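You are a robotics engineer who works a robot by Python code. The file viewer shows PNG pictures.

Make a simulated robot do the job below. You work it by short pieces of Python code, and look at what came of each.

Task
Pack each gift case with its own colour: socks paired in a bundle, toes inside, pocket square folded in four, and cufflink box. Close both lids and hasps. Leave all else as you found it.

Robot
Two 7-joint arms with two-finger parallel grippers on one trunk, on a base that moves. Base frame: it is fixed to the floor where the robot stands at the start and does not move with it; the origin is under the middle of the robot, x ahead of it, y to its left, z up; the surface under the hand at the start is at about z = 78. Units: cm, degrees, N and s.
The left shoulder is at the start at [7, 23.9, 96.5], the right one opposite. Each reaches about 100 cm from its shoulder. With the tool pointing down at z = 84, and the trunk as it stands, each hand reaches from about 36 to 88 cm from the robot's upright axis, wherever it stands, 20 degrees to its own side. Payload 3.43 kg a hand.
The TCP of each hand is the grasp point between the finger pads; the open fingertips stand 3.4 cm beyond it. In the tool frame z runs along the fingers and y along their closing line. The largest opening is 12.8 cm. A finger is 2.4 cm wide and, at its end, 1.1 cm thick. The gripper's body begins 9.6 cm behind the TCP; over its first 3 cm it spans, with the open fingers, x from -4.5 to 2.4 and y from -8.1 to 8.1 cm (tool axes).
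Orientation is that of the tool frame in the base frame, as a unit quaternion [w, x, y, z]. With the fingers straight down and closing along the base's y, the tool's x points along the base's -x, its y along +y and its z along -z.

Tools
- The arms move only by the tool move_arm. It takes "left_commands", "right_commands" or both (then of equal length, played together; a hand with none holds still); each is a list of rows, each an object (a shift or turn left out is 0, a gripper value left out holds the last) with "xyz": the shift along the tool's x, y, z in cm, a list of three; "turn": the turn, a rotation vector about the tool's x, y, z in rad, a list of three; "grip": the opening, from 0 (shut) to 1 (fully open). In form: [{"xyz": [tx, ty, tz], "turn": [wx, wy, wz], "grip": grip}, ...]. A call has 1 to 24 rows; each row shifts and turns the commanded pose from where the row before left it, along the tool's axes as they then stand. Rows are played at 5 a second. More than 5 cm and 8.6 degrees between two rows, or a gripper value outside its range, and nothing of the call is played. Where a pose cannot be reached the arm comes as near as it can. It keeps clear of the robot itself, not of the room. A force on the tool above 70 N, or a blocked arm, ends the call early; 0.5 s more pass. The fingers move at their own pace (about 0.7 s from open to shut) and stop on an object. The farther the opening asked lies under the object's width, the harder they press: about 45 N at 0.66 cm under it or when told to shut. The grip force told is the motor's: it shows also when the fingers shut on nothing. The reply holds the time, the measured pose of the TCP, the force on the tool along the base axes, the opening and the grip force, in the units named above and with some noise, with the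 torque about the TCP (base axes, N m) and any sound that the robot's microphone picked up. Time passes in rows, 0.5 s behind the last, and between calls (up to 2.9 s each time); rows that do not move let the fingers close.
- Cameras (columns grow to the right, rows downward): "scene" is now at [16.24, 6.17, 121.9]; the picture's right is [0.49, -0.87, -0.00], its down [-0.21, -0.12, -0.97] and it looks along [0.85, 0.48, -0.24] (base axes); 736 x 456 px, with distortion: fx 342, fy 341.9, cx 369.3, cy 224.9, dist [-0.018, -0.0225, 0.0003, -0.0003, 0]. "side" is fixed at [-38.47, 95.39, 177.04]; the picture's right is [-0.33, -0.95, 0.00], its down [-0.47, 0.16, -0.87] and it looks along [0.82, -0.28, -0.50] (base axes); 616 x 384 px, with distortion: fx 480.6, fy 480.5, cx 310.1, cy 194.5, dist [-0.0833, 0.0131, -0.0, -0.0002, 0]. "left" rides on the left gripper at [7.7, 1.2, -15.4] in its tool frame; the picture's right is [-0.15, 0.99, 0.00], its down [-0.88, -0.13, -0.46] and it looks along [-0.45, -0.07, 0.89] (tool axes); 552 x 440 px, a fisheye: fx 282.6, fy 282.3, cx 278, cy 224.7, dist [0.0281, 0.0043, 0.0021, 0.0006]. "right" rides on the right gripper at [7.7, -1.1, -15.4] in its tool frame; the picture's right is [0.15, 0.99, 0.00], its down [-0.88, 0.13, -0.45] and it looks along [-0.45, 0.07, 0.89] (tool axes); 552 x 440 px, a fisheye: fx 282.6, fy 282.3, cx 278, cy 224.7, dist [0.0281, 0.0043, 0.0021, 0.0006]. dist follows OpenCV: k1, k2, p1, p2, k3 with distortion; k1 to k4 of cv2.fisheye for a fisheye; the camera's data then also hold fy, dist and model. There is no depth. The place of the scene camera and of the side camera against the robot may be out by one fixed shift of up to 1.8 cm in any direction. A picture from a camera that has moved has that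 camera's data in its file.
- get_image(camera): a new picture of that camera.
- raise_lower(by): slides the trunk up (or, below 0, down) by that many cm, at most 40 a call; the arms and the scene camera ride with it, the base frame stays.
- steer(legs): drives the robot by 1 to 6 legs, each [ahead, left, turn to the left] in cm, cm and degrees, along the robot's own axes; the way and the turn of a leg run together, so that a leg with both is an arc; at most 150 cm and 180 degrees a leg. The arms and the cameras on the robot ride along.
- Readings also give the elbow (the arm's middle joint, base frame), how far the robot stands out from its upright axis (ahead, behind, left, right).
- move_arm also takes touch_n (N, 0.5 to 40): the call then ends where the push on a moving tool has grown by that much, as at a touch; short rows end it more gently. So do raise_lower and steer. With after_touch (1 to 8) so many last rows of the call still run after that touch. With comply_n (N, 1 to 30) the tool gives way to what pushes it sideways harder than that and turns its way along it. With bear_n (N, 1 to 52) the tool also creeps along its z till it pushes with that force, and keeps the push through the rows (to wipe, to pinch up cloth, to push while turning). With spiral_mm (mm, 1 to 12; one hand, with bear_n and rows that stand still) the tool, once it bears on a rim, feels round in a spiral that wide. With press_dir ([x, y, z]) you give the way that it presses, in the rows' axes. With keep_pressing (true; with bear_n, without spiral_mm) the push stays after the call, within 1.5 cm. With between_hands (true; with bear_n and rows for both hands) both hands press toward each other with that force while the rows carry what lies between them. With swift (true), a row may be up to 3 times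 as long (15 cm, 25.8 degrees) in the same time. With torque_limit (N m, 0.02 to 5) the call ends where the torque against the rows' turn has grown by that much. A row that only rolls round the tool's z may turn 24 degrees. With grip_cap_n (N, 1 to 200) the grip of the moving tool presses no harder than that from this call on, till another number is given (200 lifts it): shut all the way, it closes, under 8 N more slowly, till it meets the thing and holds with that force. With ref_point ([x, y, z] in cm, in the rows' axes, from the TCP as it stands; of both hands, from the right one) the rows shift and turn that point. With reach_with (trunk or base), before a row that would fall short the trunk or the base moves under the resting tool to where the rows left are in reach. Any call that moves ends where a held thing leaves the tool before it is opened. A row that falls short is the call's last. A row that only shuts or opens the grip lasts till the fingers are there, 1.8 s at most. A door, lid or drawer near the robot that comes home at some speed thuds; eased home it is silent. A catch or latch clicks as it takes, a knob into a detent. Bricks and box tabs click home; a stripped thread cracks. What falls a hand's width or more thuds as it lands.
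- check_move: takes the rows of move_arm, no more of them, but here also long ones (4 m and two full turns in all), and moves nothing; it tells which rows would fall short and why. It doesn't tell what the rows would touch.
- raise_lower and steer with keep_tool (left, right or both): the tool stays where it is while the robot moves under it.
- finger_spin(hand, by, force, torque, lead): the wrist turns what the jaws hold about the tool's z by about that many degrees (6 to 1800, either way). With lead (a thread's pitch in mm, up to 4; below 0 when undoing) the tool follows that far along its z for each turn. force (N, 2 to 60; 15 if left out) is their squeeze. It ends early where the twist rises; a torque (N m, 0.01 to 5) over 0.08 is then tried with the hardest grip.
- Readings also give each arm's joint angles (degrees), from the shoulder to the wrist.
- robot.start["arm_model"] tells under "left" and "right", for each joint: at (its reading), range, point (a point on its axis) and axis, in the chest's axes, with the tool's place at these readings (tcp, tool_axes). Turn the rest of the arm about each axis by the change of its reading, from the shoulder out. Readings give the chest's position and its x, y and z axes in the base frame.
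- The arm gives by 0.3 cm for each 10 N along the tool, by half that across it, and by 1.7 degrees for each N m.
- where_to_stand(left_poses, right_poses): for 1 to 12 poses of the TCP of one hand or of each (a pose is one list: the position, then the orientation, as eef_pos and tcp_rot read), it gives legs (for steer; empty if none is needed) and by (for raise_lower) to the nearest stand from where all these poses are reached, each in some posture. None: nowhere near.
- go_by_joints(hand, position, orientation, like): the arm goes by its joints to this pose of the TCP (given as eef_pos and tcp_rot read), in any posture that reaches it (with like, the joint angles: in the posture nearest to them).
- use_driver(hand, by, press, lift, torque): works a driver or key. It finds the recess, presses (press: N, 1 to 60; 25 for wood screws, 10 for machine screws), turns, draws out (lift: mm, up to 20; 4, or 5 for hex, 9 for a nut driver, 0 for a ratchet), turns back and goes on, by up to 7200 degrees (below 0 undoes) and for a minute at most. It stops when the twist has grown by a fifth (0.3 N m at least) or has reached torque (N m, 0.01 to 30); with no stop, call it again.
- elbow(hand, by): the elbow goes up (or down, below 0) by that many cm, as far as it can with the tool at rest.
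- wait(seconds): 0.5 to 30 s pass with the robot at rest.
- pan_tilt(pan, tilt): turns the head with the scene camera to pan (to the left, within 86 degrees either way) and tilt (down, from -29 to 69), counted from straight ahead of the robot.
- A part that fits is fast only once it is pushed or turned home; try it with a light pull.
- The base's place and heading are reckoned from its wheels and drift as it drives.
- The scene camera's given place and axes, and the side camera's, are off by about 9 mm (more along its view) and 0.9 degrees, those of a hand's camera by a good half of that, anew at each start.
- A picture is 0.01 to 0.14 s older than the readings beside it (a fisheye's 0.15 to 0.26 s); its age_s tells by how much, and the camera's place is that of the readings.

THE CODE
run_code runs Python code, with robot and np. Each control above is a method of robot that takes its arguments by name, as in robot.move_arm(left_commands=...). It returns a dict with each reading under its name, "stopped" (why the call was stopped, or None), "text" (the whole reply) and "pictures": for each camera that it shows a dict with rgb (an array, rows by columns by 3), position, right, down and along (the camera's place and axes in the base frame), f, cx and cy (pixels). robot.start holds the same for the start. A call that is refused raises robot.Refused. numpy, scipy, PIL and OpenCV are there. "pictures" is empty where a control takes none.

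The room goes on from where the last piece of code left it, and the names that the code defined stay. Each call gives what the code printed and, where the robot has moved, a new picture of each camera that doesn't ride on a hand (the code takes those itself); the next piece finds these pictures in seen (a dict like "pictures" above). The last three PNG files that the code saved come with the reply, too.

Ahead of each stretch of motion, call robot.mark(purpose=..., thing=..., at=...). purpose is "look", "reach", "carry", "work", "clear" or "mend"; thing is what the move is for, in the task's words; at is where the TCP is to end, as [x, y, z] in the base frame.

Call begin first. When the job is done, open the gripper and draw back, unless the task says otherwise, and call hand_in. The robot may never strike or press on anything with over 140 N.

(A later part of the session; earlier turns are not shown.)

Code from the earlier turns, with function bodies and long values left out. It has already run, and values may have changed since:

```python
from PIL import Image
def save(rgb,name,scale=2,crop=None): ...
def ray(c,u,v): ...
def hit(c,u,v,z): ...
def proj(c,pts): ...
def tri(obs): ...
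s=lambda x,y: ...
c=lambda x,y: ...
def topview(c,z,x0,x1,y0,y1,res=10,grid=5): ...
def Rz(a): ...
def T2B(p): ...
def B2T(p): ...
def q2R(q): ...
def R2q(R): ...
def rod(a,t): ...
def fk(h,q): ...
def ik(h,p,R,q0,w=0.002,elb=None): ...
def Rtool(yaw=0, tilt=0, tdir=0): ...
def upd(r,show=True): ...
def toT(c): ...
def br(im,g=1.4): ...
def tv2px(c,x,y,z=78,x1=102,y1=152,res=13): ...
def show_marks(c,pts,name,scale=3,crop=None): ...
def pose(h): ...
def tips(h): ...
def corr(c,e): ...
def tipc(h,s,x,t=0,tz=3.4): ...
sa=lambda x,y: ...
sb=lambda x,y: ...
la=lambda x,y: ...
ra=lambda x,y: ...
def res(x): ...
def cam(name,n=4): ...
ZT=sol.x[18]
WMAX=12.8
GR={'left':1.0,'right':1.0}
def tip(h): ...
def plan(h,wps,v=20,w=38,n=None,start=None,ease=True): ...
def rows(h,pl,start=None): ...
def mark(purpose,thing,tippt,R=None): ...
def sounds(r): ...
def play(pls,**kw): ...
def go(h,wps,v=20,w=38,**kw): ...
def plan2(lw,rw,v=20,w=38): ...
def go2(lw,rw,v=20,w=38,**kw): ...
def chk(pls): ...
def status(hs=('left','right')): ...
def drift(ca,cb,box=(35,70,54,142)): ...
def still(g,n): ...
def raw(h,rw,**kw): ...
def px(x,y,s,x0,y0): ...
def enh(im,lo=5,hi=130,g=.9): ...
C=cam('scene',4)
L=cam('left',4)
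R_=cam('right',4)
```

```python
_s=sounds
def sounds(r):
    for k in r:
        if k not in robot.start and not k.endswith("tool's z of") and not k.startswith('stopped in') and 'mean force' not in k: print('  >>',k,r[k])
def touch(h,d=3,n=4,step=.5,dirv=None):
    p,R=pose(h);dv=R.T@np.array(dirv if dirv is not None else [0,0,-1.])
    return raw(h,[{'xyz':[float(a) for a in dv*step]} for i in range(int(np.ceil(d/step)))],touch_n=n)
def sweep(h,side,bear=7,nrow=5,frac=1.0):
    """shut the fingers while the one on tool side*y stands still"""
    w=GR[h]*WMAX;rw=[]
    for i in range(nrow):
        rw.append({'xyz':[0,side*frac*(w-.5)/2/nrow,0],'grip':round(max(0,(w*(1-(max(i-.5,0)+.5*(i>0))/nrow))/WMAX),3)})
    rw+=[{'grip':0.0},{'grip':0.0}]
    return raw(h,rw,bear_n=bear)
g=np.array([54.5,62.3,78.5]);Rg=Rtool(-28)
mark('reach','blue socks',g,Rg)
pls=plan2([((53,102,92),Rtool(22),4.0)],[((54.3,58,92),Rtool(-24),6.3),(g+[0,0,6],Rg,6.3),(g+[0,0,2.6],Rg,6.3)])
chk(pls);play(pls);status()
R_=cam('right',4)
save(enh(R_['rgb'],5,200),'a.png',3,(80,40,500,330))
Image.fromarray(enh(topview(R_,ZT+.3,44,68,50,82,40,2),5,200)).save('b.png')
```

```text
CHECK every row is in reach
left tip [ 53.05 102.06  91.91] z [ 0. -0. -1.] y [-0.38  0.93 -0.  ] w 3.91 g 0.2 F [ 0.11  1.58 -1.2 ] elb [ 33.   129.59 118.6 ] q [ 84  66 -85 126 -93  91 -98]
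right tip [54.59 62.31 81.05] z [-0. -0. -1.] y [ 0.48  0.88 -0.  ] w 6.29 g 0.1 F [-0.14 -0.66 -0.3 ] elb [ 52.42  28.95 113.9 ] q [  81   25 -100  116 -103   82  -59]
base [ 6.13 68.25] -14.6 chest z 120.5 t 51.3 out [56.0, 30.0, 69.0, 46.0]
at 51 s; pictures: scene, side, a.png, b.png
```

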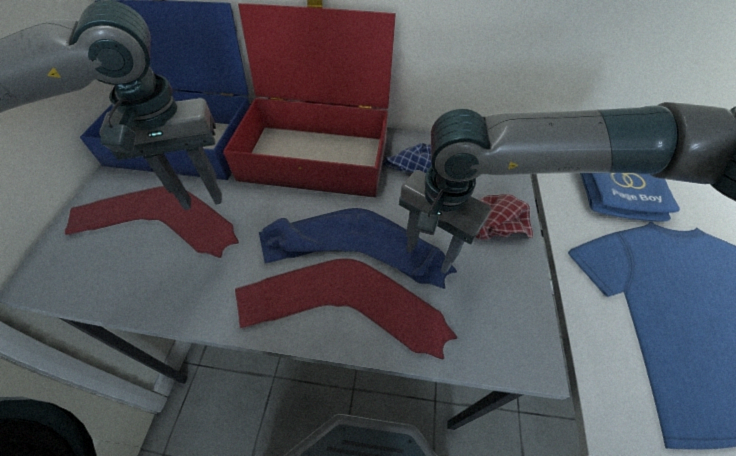

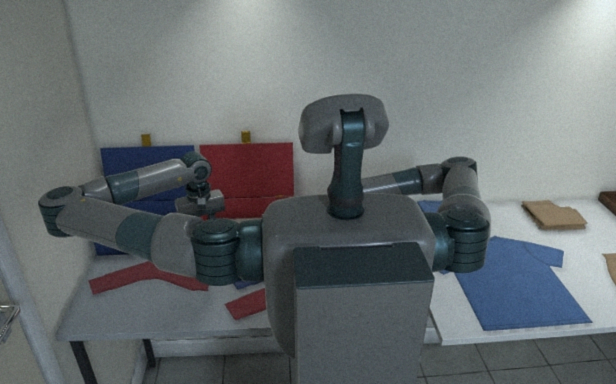

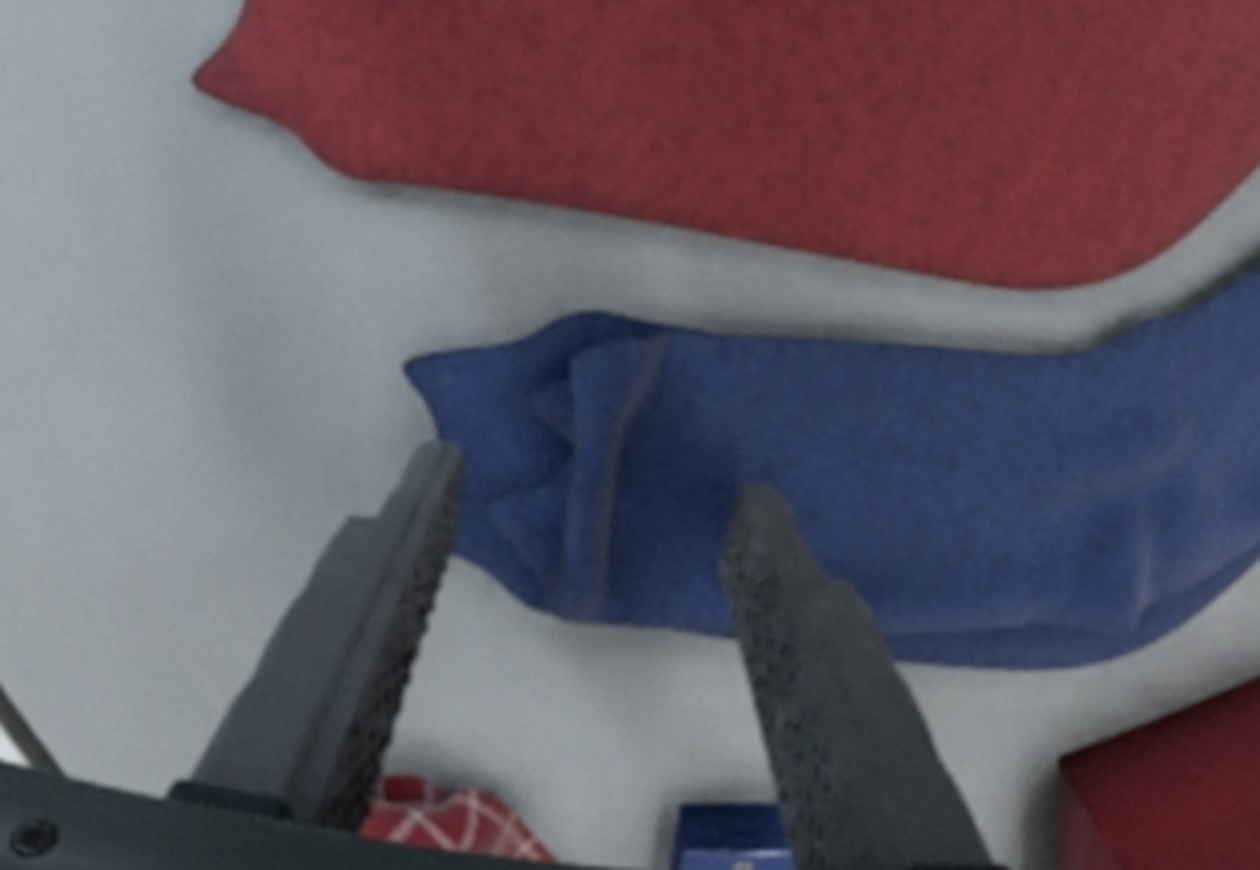

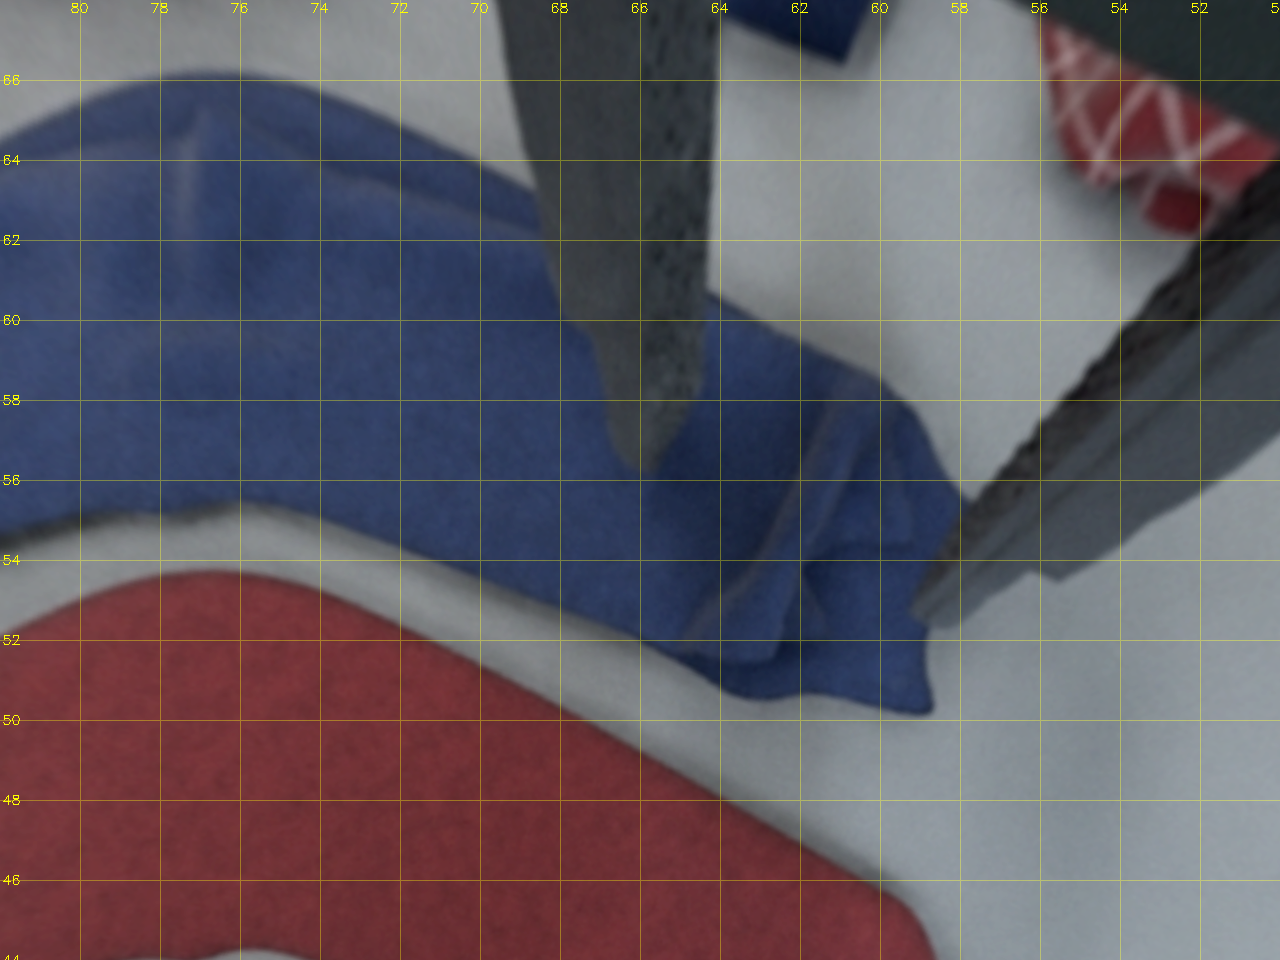

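```python
r=raw('right',[{'xyz':[0,-.2,1.2],'turn':[-.036,0,0],'grip':6.0/WMAX}]+[{'xyz':[0,0,.5]}]*5,touch_n=4)
status(['right'])
r=sweep('right',+1,bear=7,frac=.9)
status(['right'])
R_=cam('right',4);C=cam('scene')
save(enh(R_['rgb'],5,200),'a.png',3,(80,40,500,330))
save(enh(C['rgb']),'b.png',5,(220,140,500,330))
```

```text
STOPPED stopped in row 6 (right hand): the force on the tool changed by as much as was asked; the commanded pose now lies on the row's line, as far along as the tool got
right tip [54.55 62.26 78.41] z [ 0.02  0.02 -1.  ] y [0.48 0.88 0.03] w 5.98 g 0.0 F [ 0.32 -0.02  2.3 ] elb [ 51.84  28.38 112.  ] q [  78   26 -101  115 -107   79  -59]
base [ 6.13 68.25] -14.6 chest z 120.49 t 53.4 out [56.0, 30.0, 69.0, 47.0]
right tip [55.77 64.44 78.39] z [ 0.02  0.03 -1.  ] y [0.47 0.88 0.03] w 0.51 g 45.4 F [-0.53 -0.76  6.6 ] elb [ 52.56  30.43 111.8 ] q [  78   23 -100  112 -107   79  -60]
base [ 6.13 68.25] -14.6 chest z 120.5 t 55.7 out [56.0, 30.0, 69.0, 44.0]
at 56 s; pictures: scene, side, a.png, b.png
```

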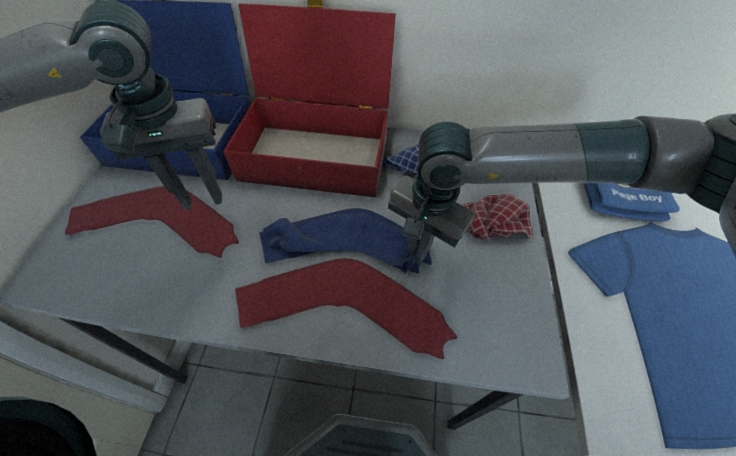

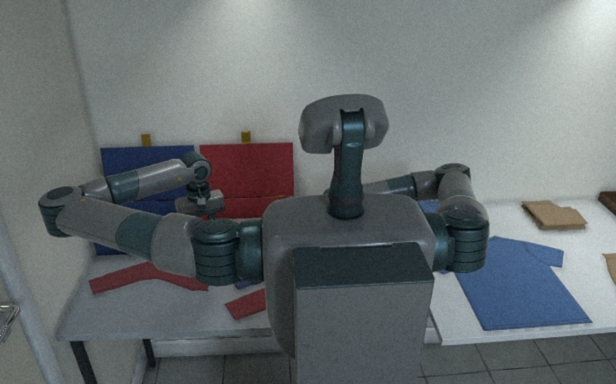

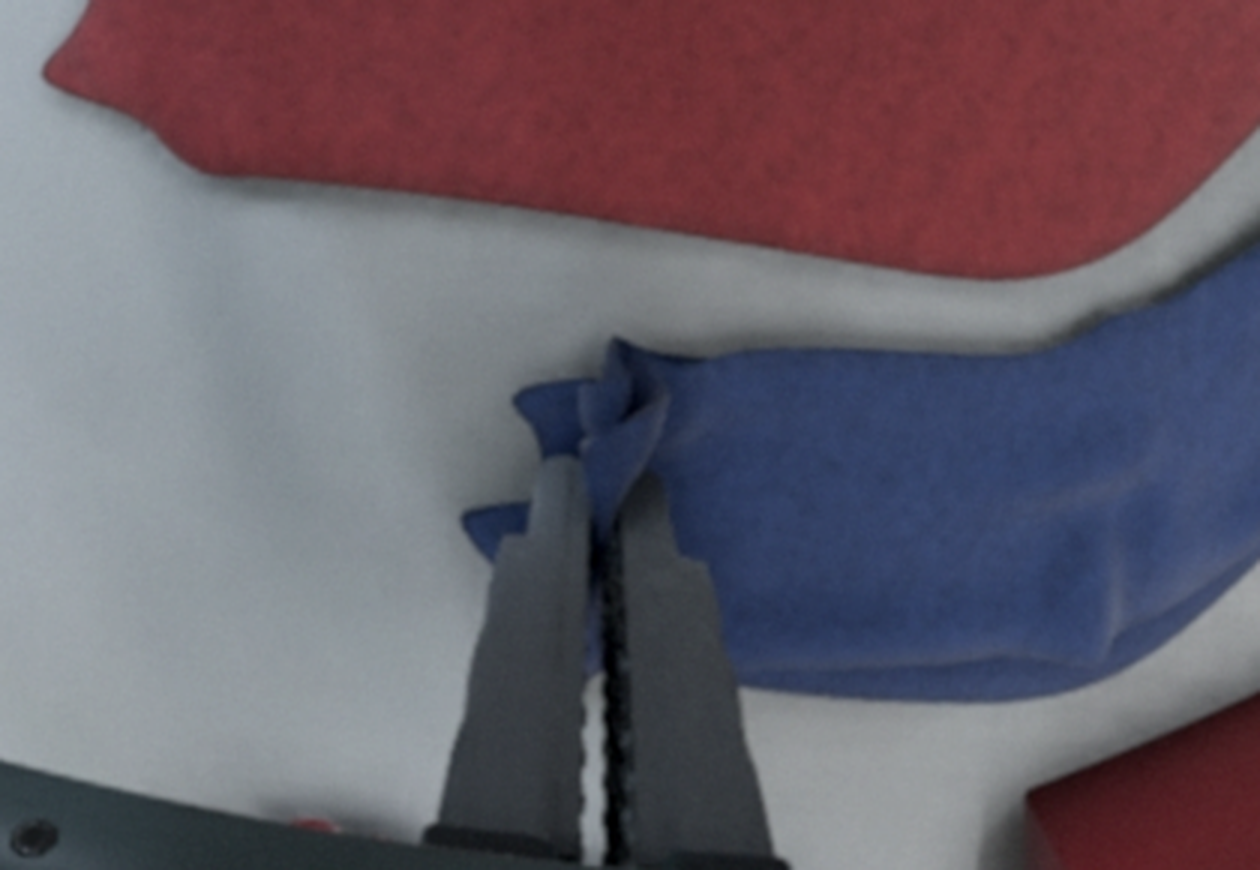

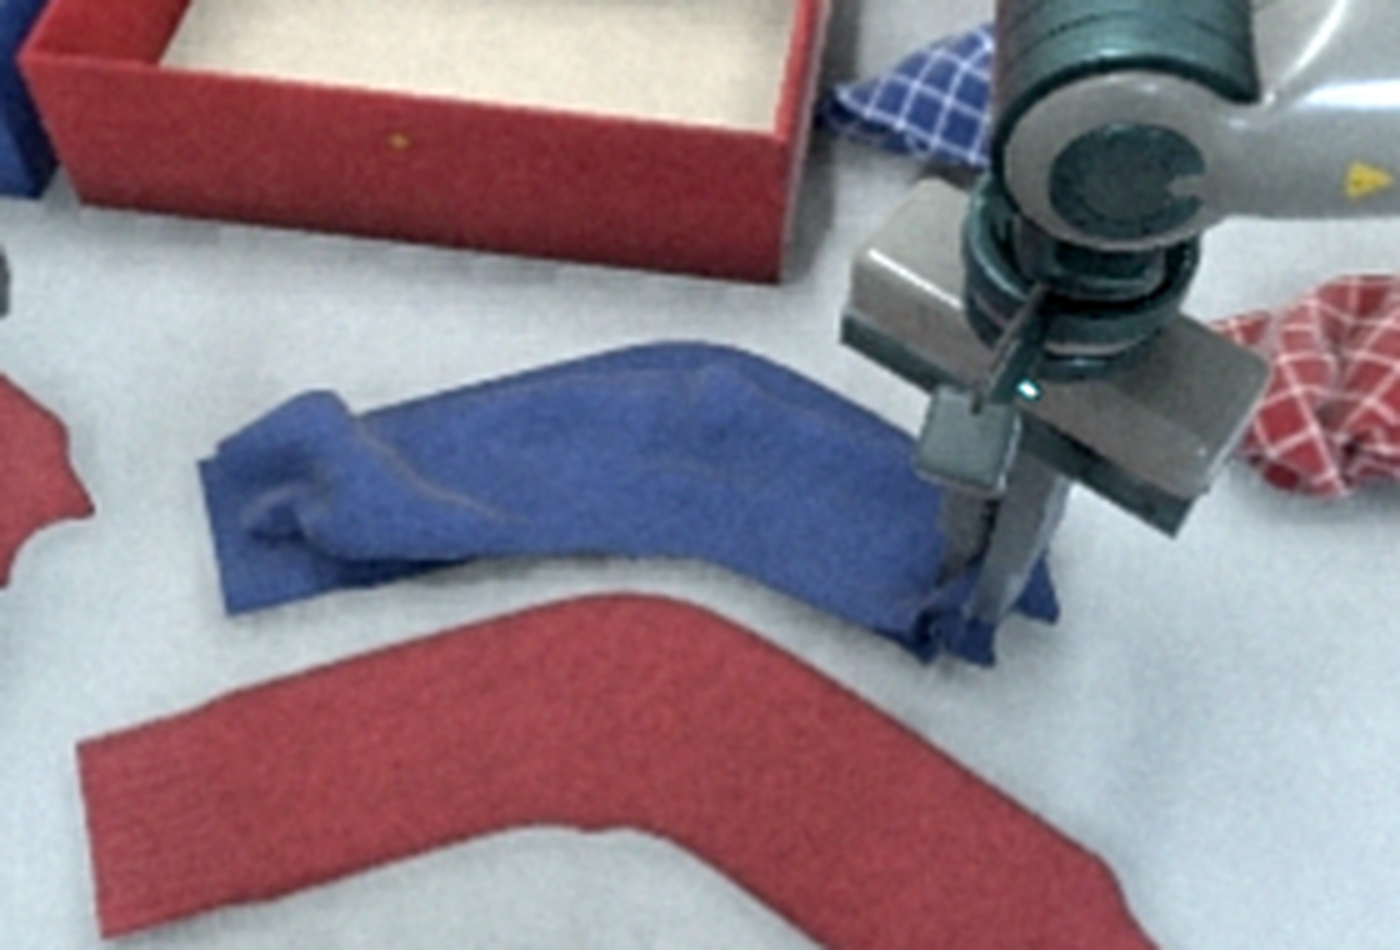

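```python
mark('work','blue socks',(59.9,78.8,80.5))
pl=plan('right',[((56.4,66,82.5),Rtool(-27)),((58,71,85.3),Rtool(-22,4,255)),((59.5,76.5,84),Rtool(-16,10,255)),((59.9,78.8,80.8),Rtool(-13,13,257))],v=9)
chk({'right':pl});play({'right':pl});status(['right'])
R_=cam('right',4);C=cam('scene');L=cam('left')
save(np.hstack([enh(L['rgb'],5,170),enh(R_['rgb'],5,200)]),'a.png',1.6)
save(enh(C['rgb']),'b.png',5,(220,140,500,330))
save(enh(R_['rgb'],5,150),'c.png',4,(120,80,420,300))
```

```text
CHECK every row is in reach
right tip [59.83 78.87 80.56] z [-0.05 -0.22 -0.97] y [ 0.22  0.95 -0.22] w 0.48 g 44.7 F [-0.29  0.34  0.7 ] elb [ 54.42  51.98 114.1 ] q [  82   -6 -101   77  -94   91  -82]
base [ 6.13 68.25] -14.6 chest z 120.5 t 58.9 out [60.0, 30.0, 69.0, 30.0]
at 59 s; pictures: scene, side, a.png, b.png, c.png
```

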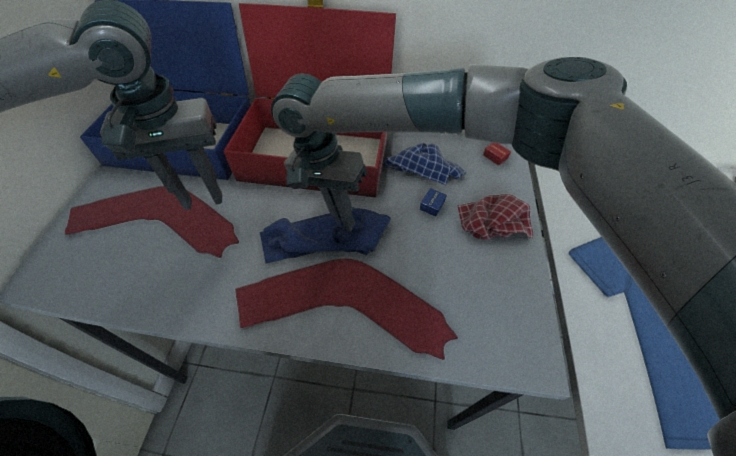

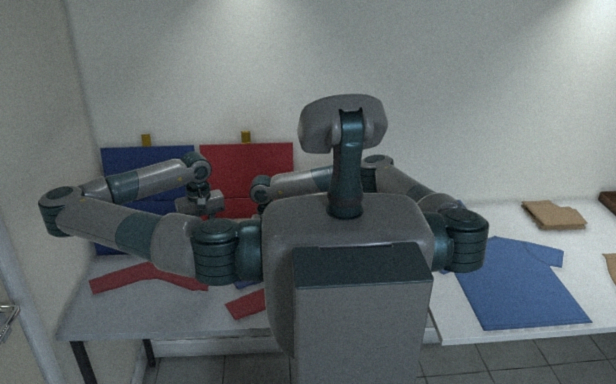

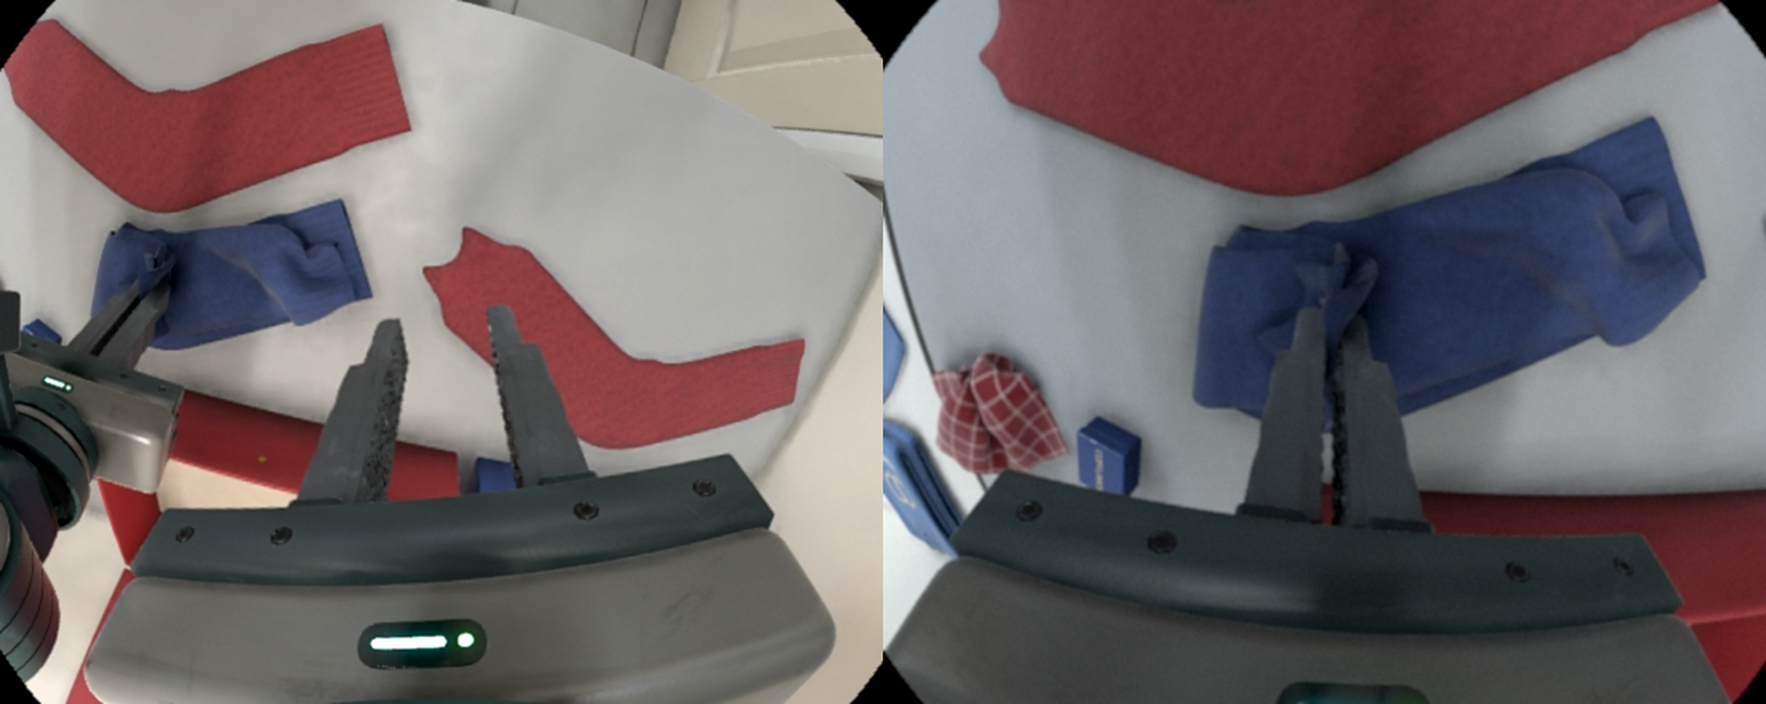

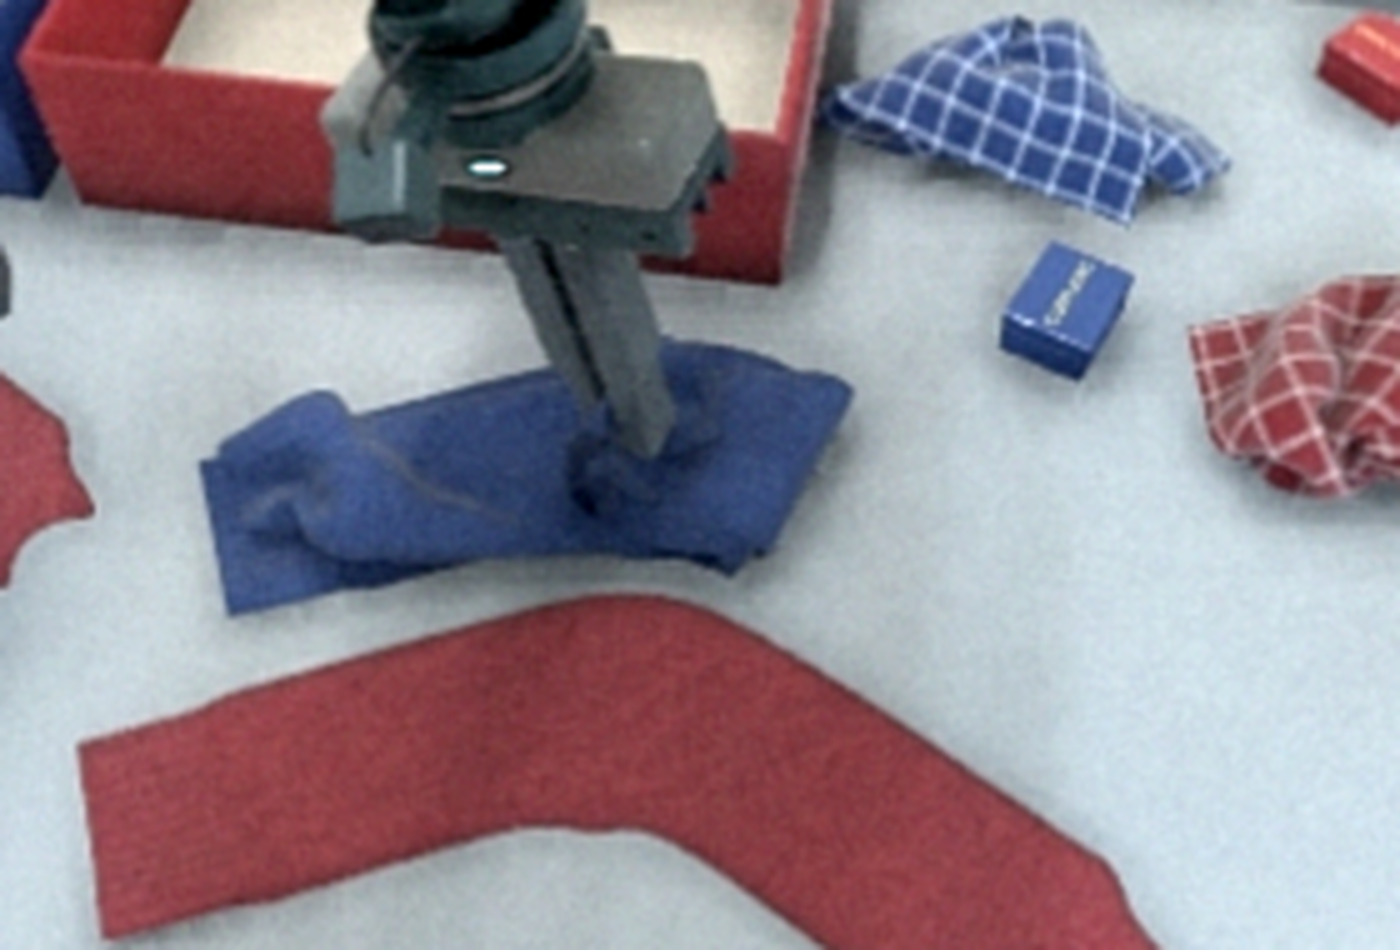

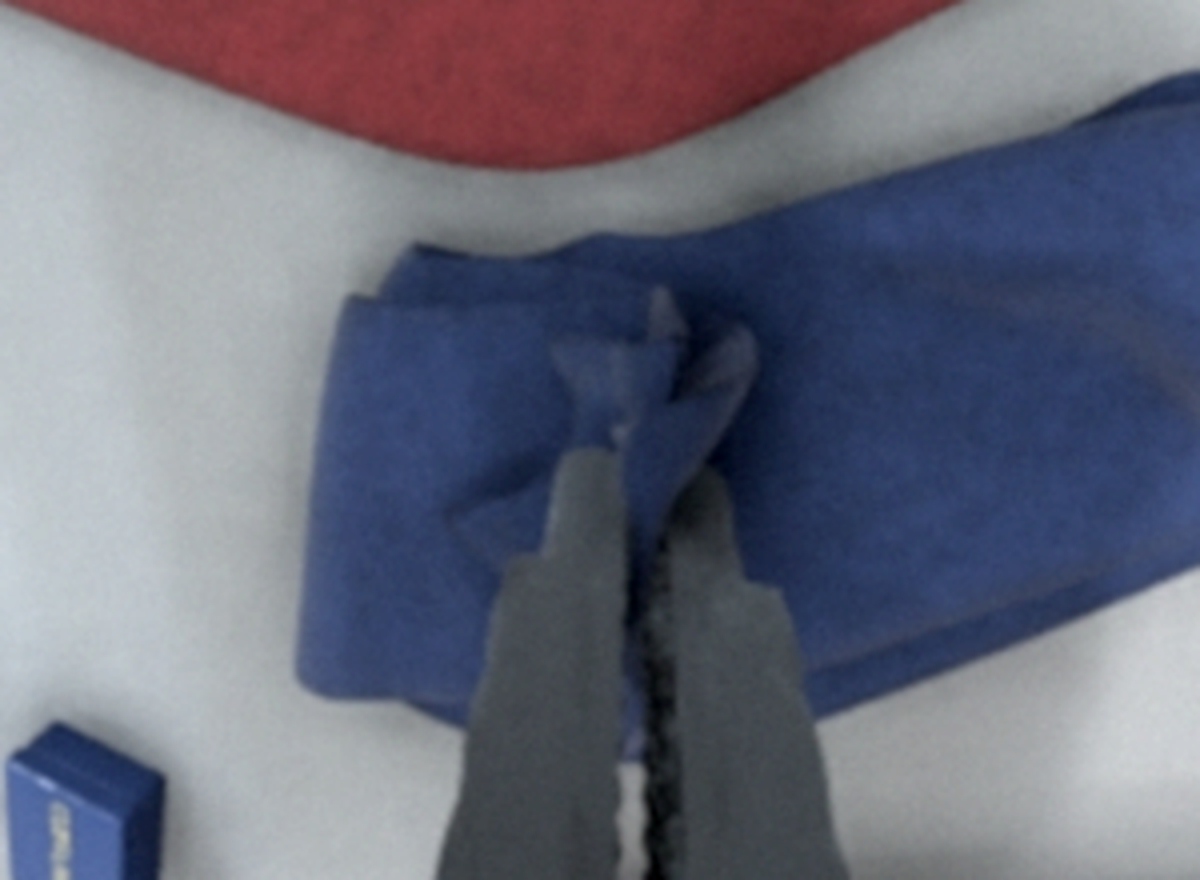

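```python
mark('clear','blue socks',(52,48,97))
go('right',[((59.8,78.8,79.9),Rtool(-13,10,257),0),((59.85,79.0,79.9),Rtool(-13,9,257),2.2)],v=3)
go('right',[((59.9,79.3,82),Rtool(-13,7,257),2.4),((60,79,86.5),Rtool(-13,3,257),2.4)],v=12,)
g=np.array([55.9,92.5,78.6]);Rg=Rtool(27)
mark('reach','blue socks',g,Rg)
pls=plan2([((54,100,91),Rtool(24),4.8),(g+[0,0,7],Rg,4.8),(g+[0,0,4],Rg,4.8)],[((57,66,91),Rtool(-15),4),((52,48,97),Rtool(-20),4.5)])
chk(pls);play(pls);status()
L=cam('left',4);C=cam('scene')
save(enh(L['rgb'],5,170),'a.png',3,(0,40,460,330))
save(enh(C['rgb']),'b.png',5,(220,140,500,330))
Image.fromarray(enh(topview(L,ZT+.3,44,68,68,102,40,2),5,170)).save('c.png')
```

```text
CHECK every row is in reach
left tip [55.93 92.5  82.59] z [ 0.  0. -1.] y [-0.45  0.89  0.  ] w 4.79 g 0.1 F [ 0.47  1.77 -1.7 ] elb [ 41.23 122.94 113.1 ] q [  75   50  -89  121 -104   86  -83]
right tip [52.09 47.8  96.86] z [ 0.  0. -1.] y [0.34 0.94 0.  ] w 4.56 g 0.1 F [0.17 0.15 0.  ] elb [ 44.12  14.72 122.9 ] q [ 94  47 -89 130 -85  91 -77]
base [ 6.13 68.25] -14.6 chest z 120.52 t 65.0 out [55.0, 30.0, 62.0, 60.0]
at 65 s; pictures: scene, side, a.png, b.png, c.png
```

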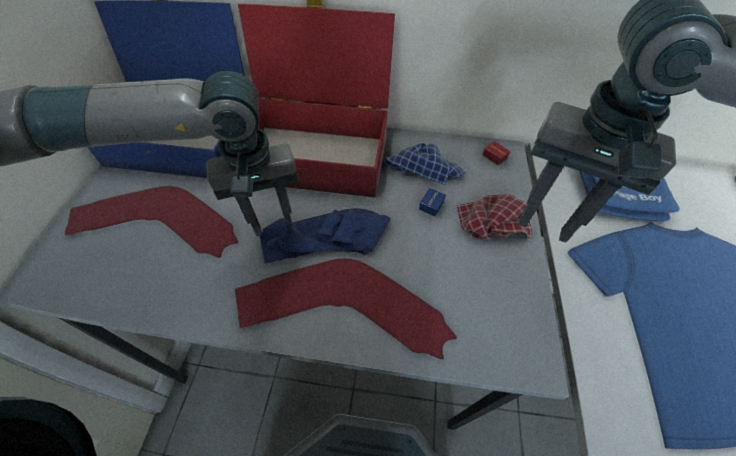

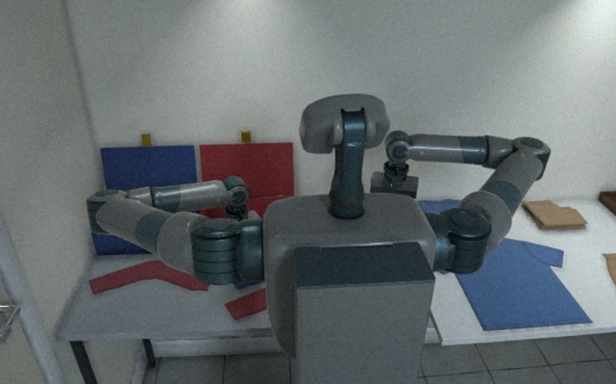

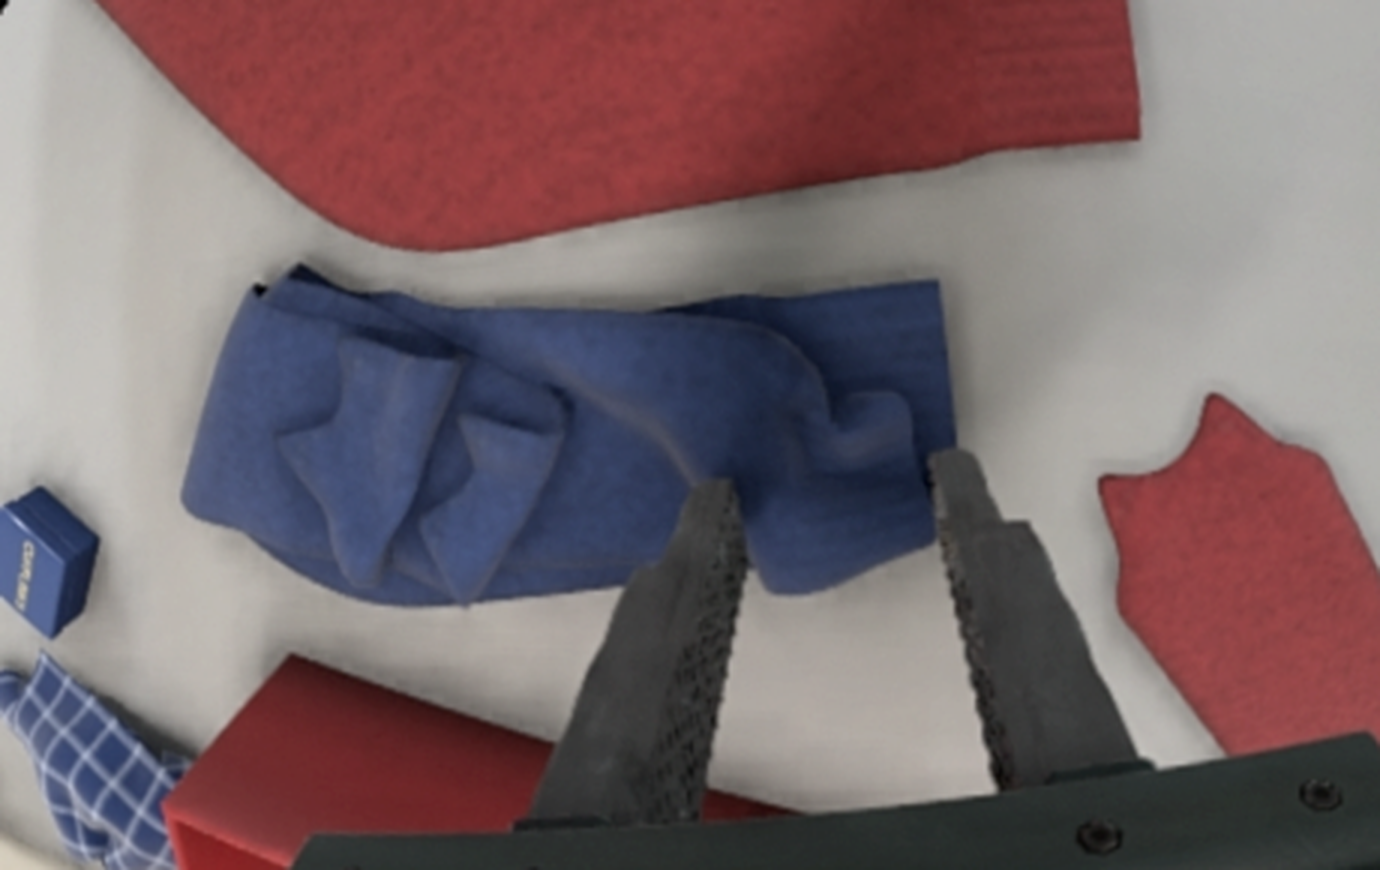

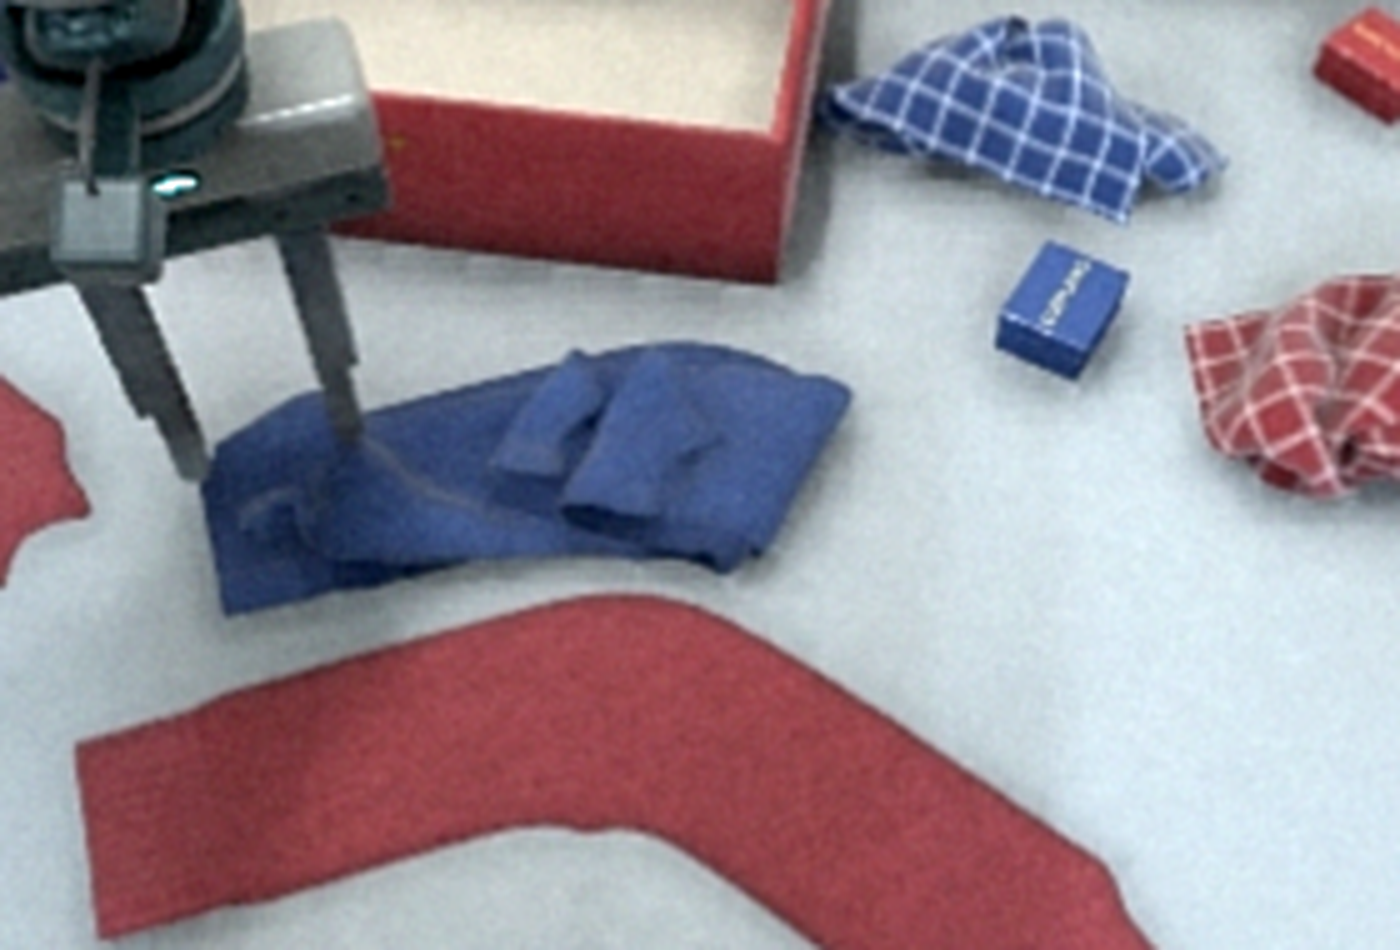

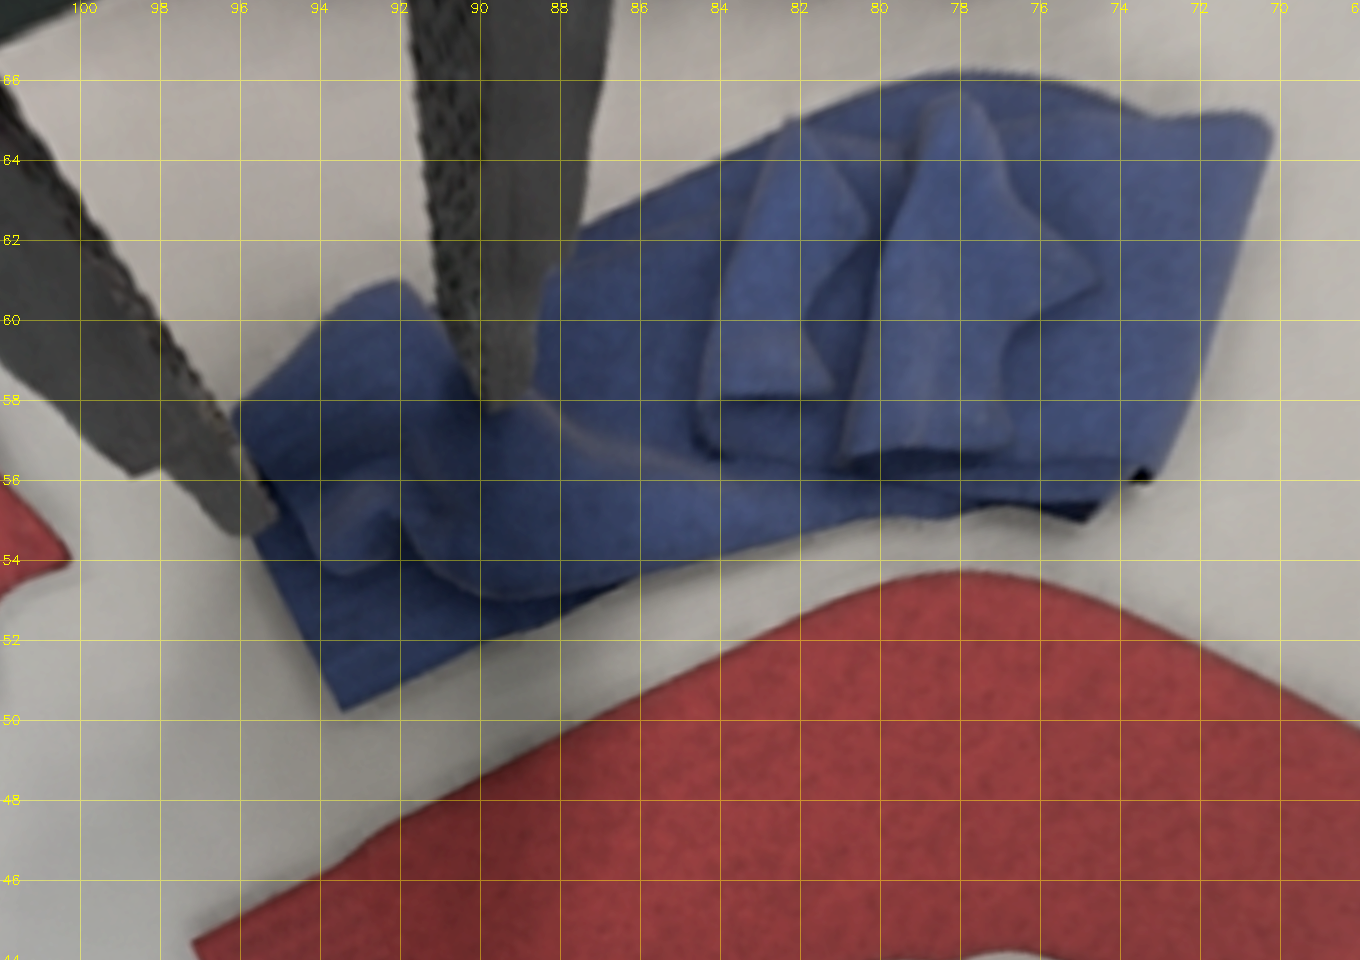

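```python
Rg=Rtool(27)@rod(np.array([1.,0,0]),0.055)
go('left',[((55.6,92.65,80.6),Rg,4.4)],v=8)
touch('left',3);status(['left'])
r=sweep('left',-1,bear=8,frac=.7,nrow=4)
status(['left'])
L=cam('left',4);C=cam('scene')
save(enh(L['rgb'],5,170),'a.png',3,(0,40,460,330))
save(enh(C['rgb']),'b.png',5,(220,140,500,330))
```

```text
STOPPED stopped in row 6 (left hand): the force on the tool changed by as much as was asked; the commanded pose now lies on the row's line, as far along as the tool got
left tip [55.6  92.63 78.56] z [ 0.02 -0.05 -1.  ] y [-0.45  0.89 -0.05] w 4.42 g 0.0 F [-0.27  0.24  1.8 ] elb [ 39.58 123.75 110.9 ] q [  70   52  -90  120 -108   80  -84]
base [ 6.13 68.25] -14.6 chest z 120.51 t 67.8 out [55.0, 30.0, 63.0, 60.0]
left tip [56.25 91.47 78.55] z [ 0.02 -0.05 -1.  ] y [-0.45  0.89 -0.05] w 0.75 g 28.6 F [-0.6   2.32  7.7 ] elb [ 40.65 122.79 110.6 ] q [  71   50  -90  119 -108   80  -84]
base [ 6.13 68.25] -14.6 chest z 120.52 t 69.5 out [56.0, 30.0, 62.0, 60.0]
at 70 s; pictures: scene, side, a.png, b.png
```

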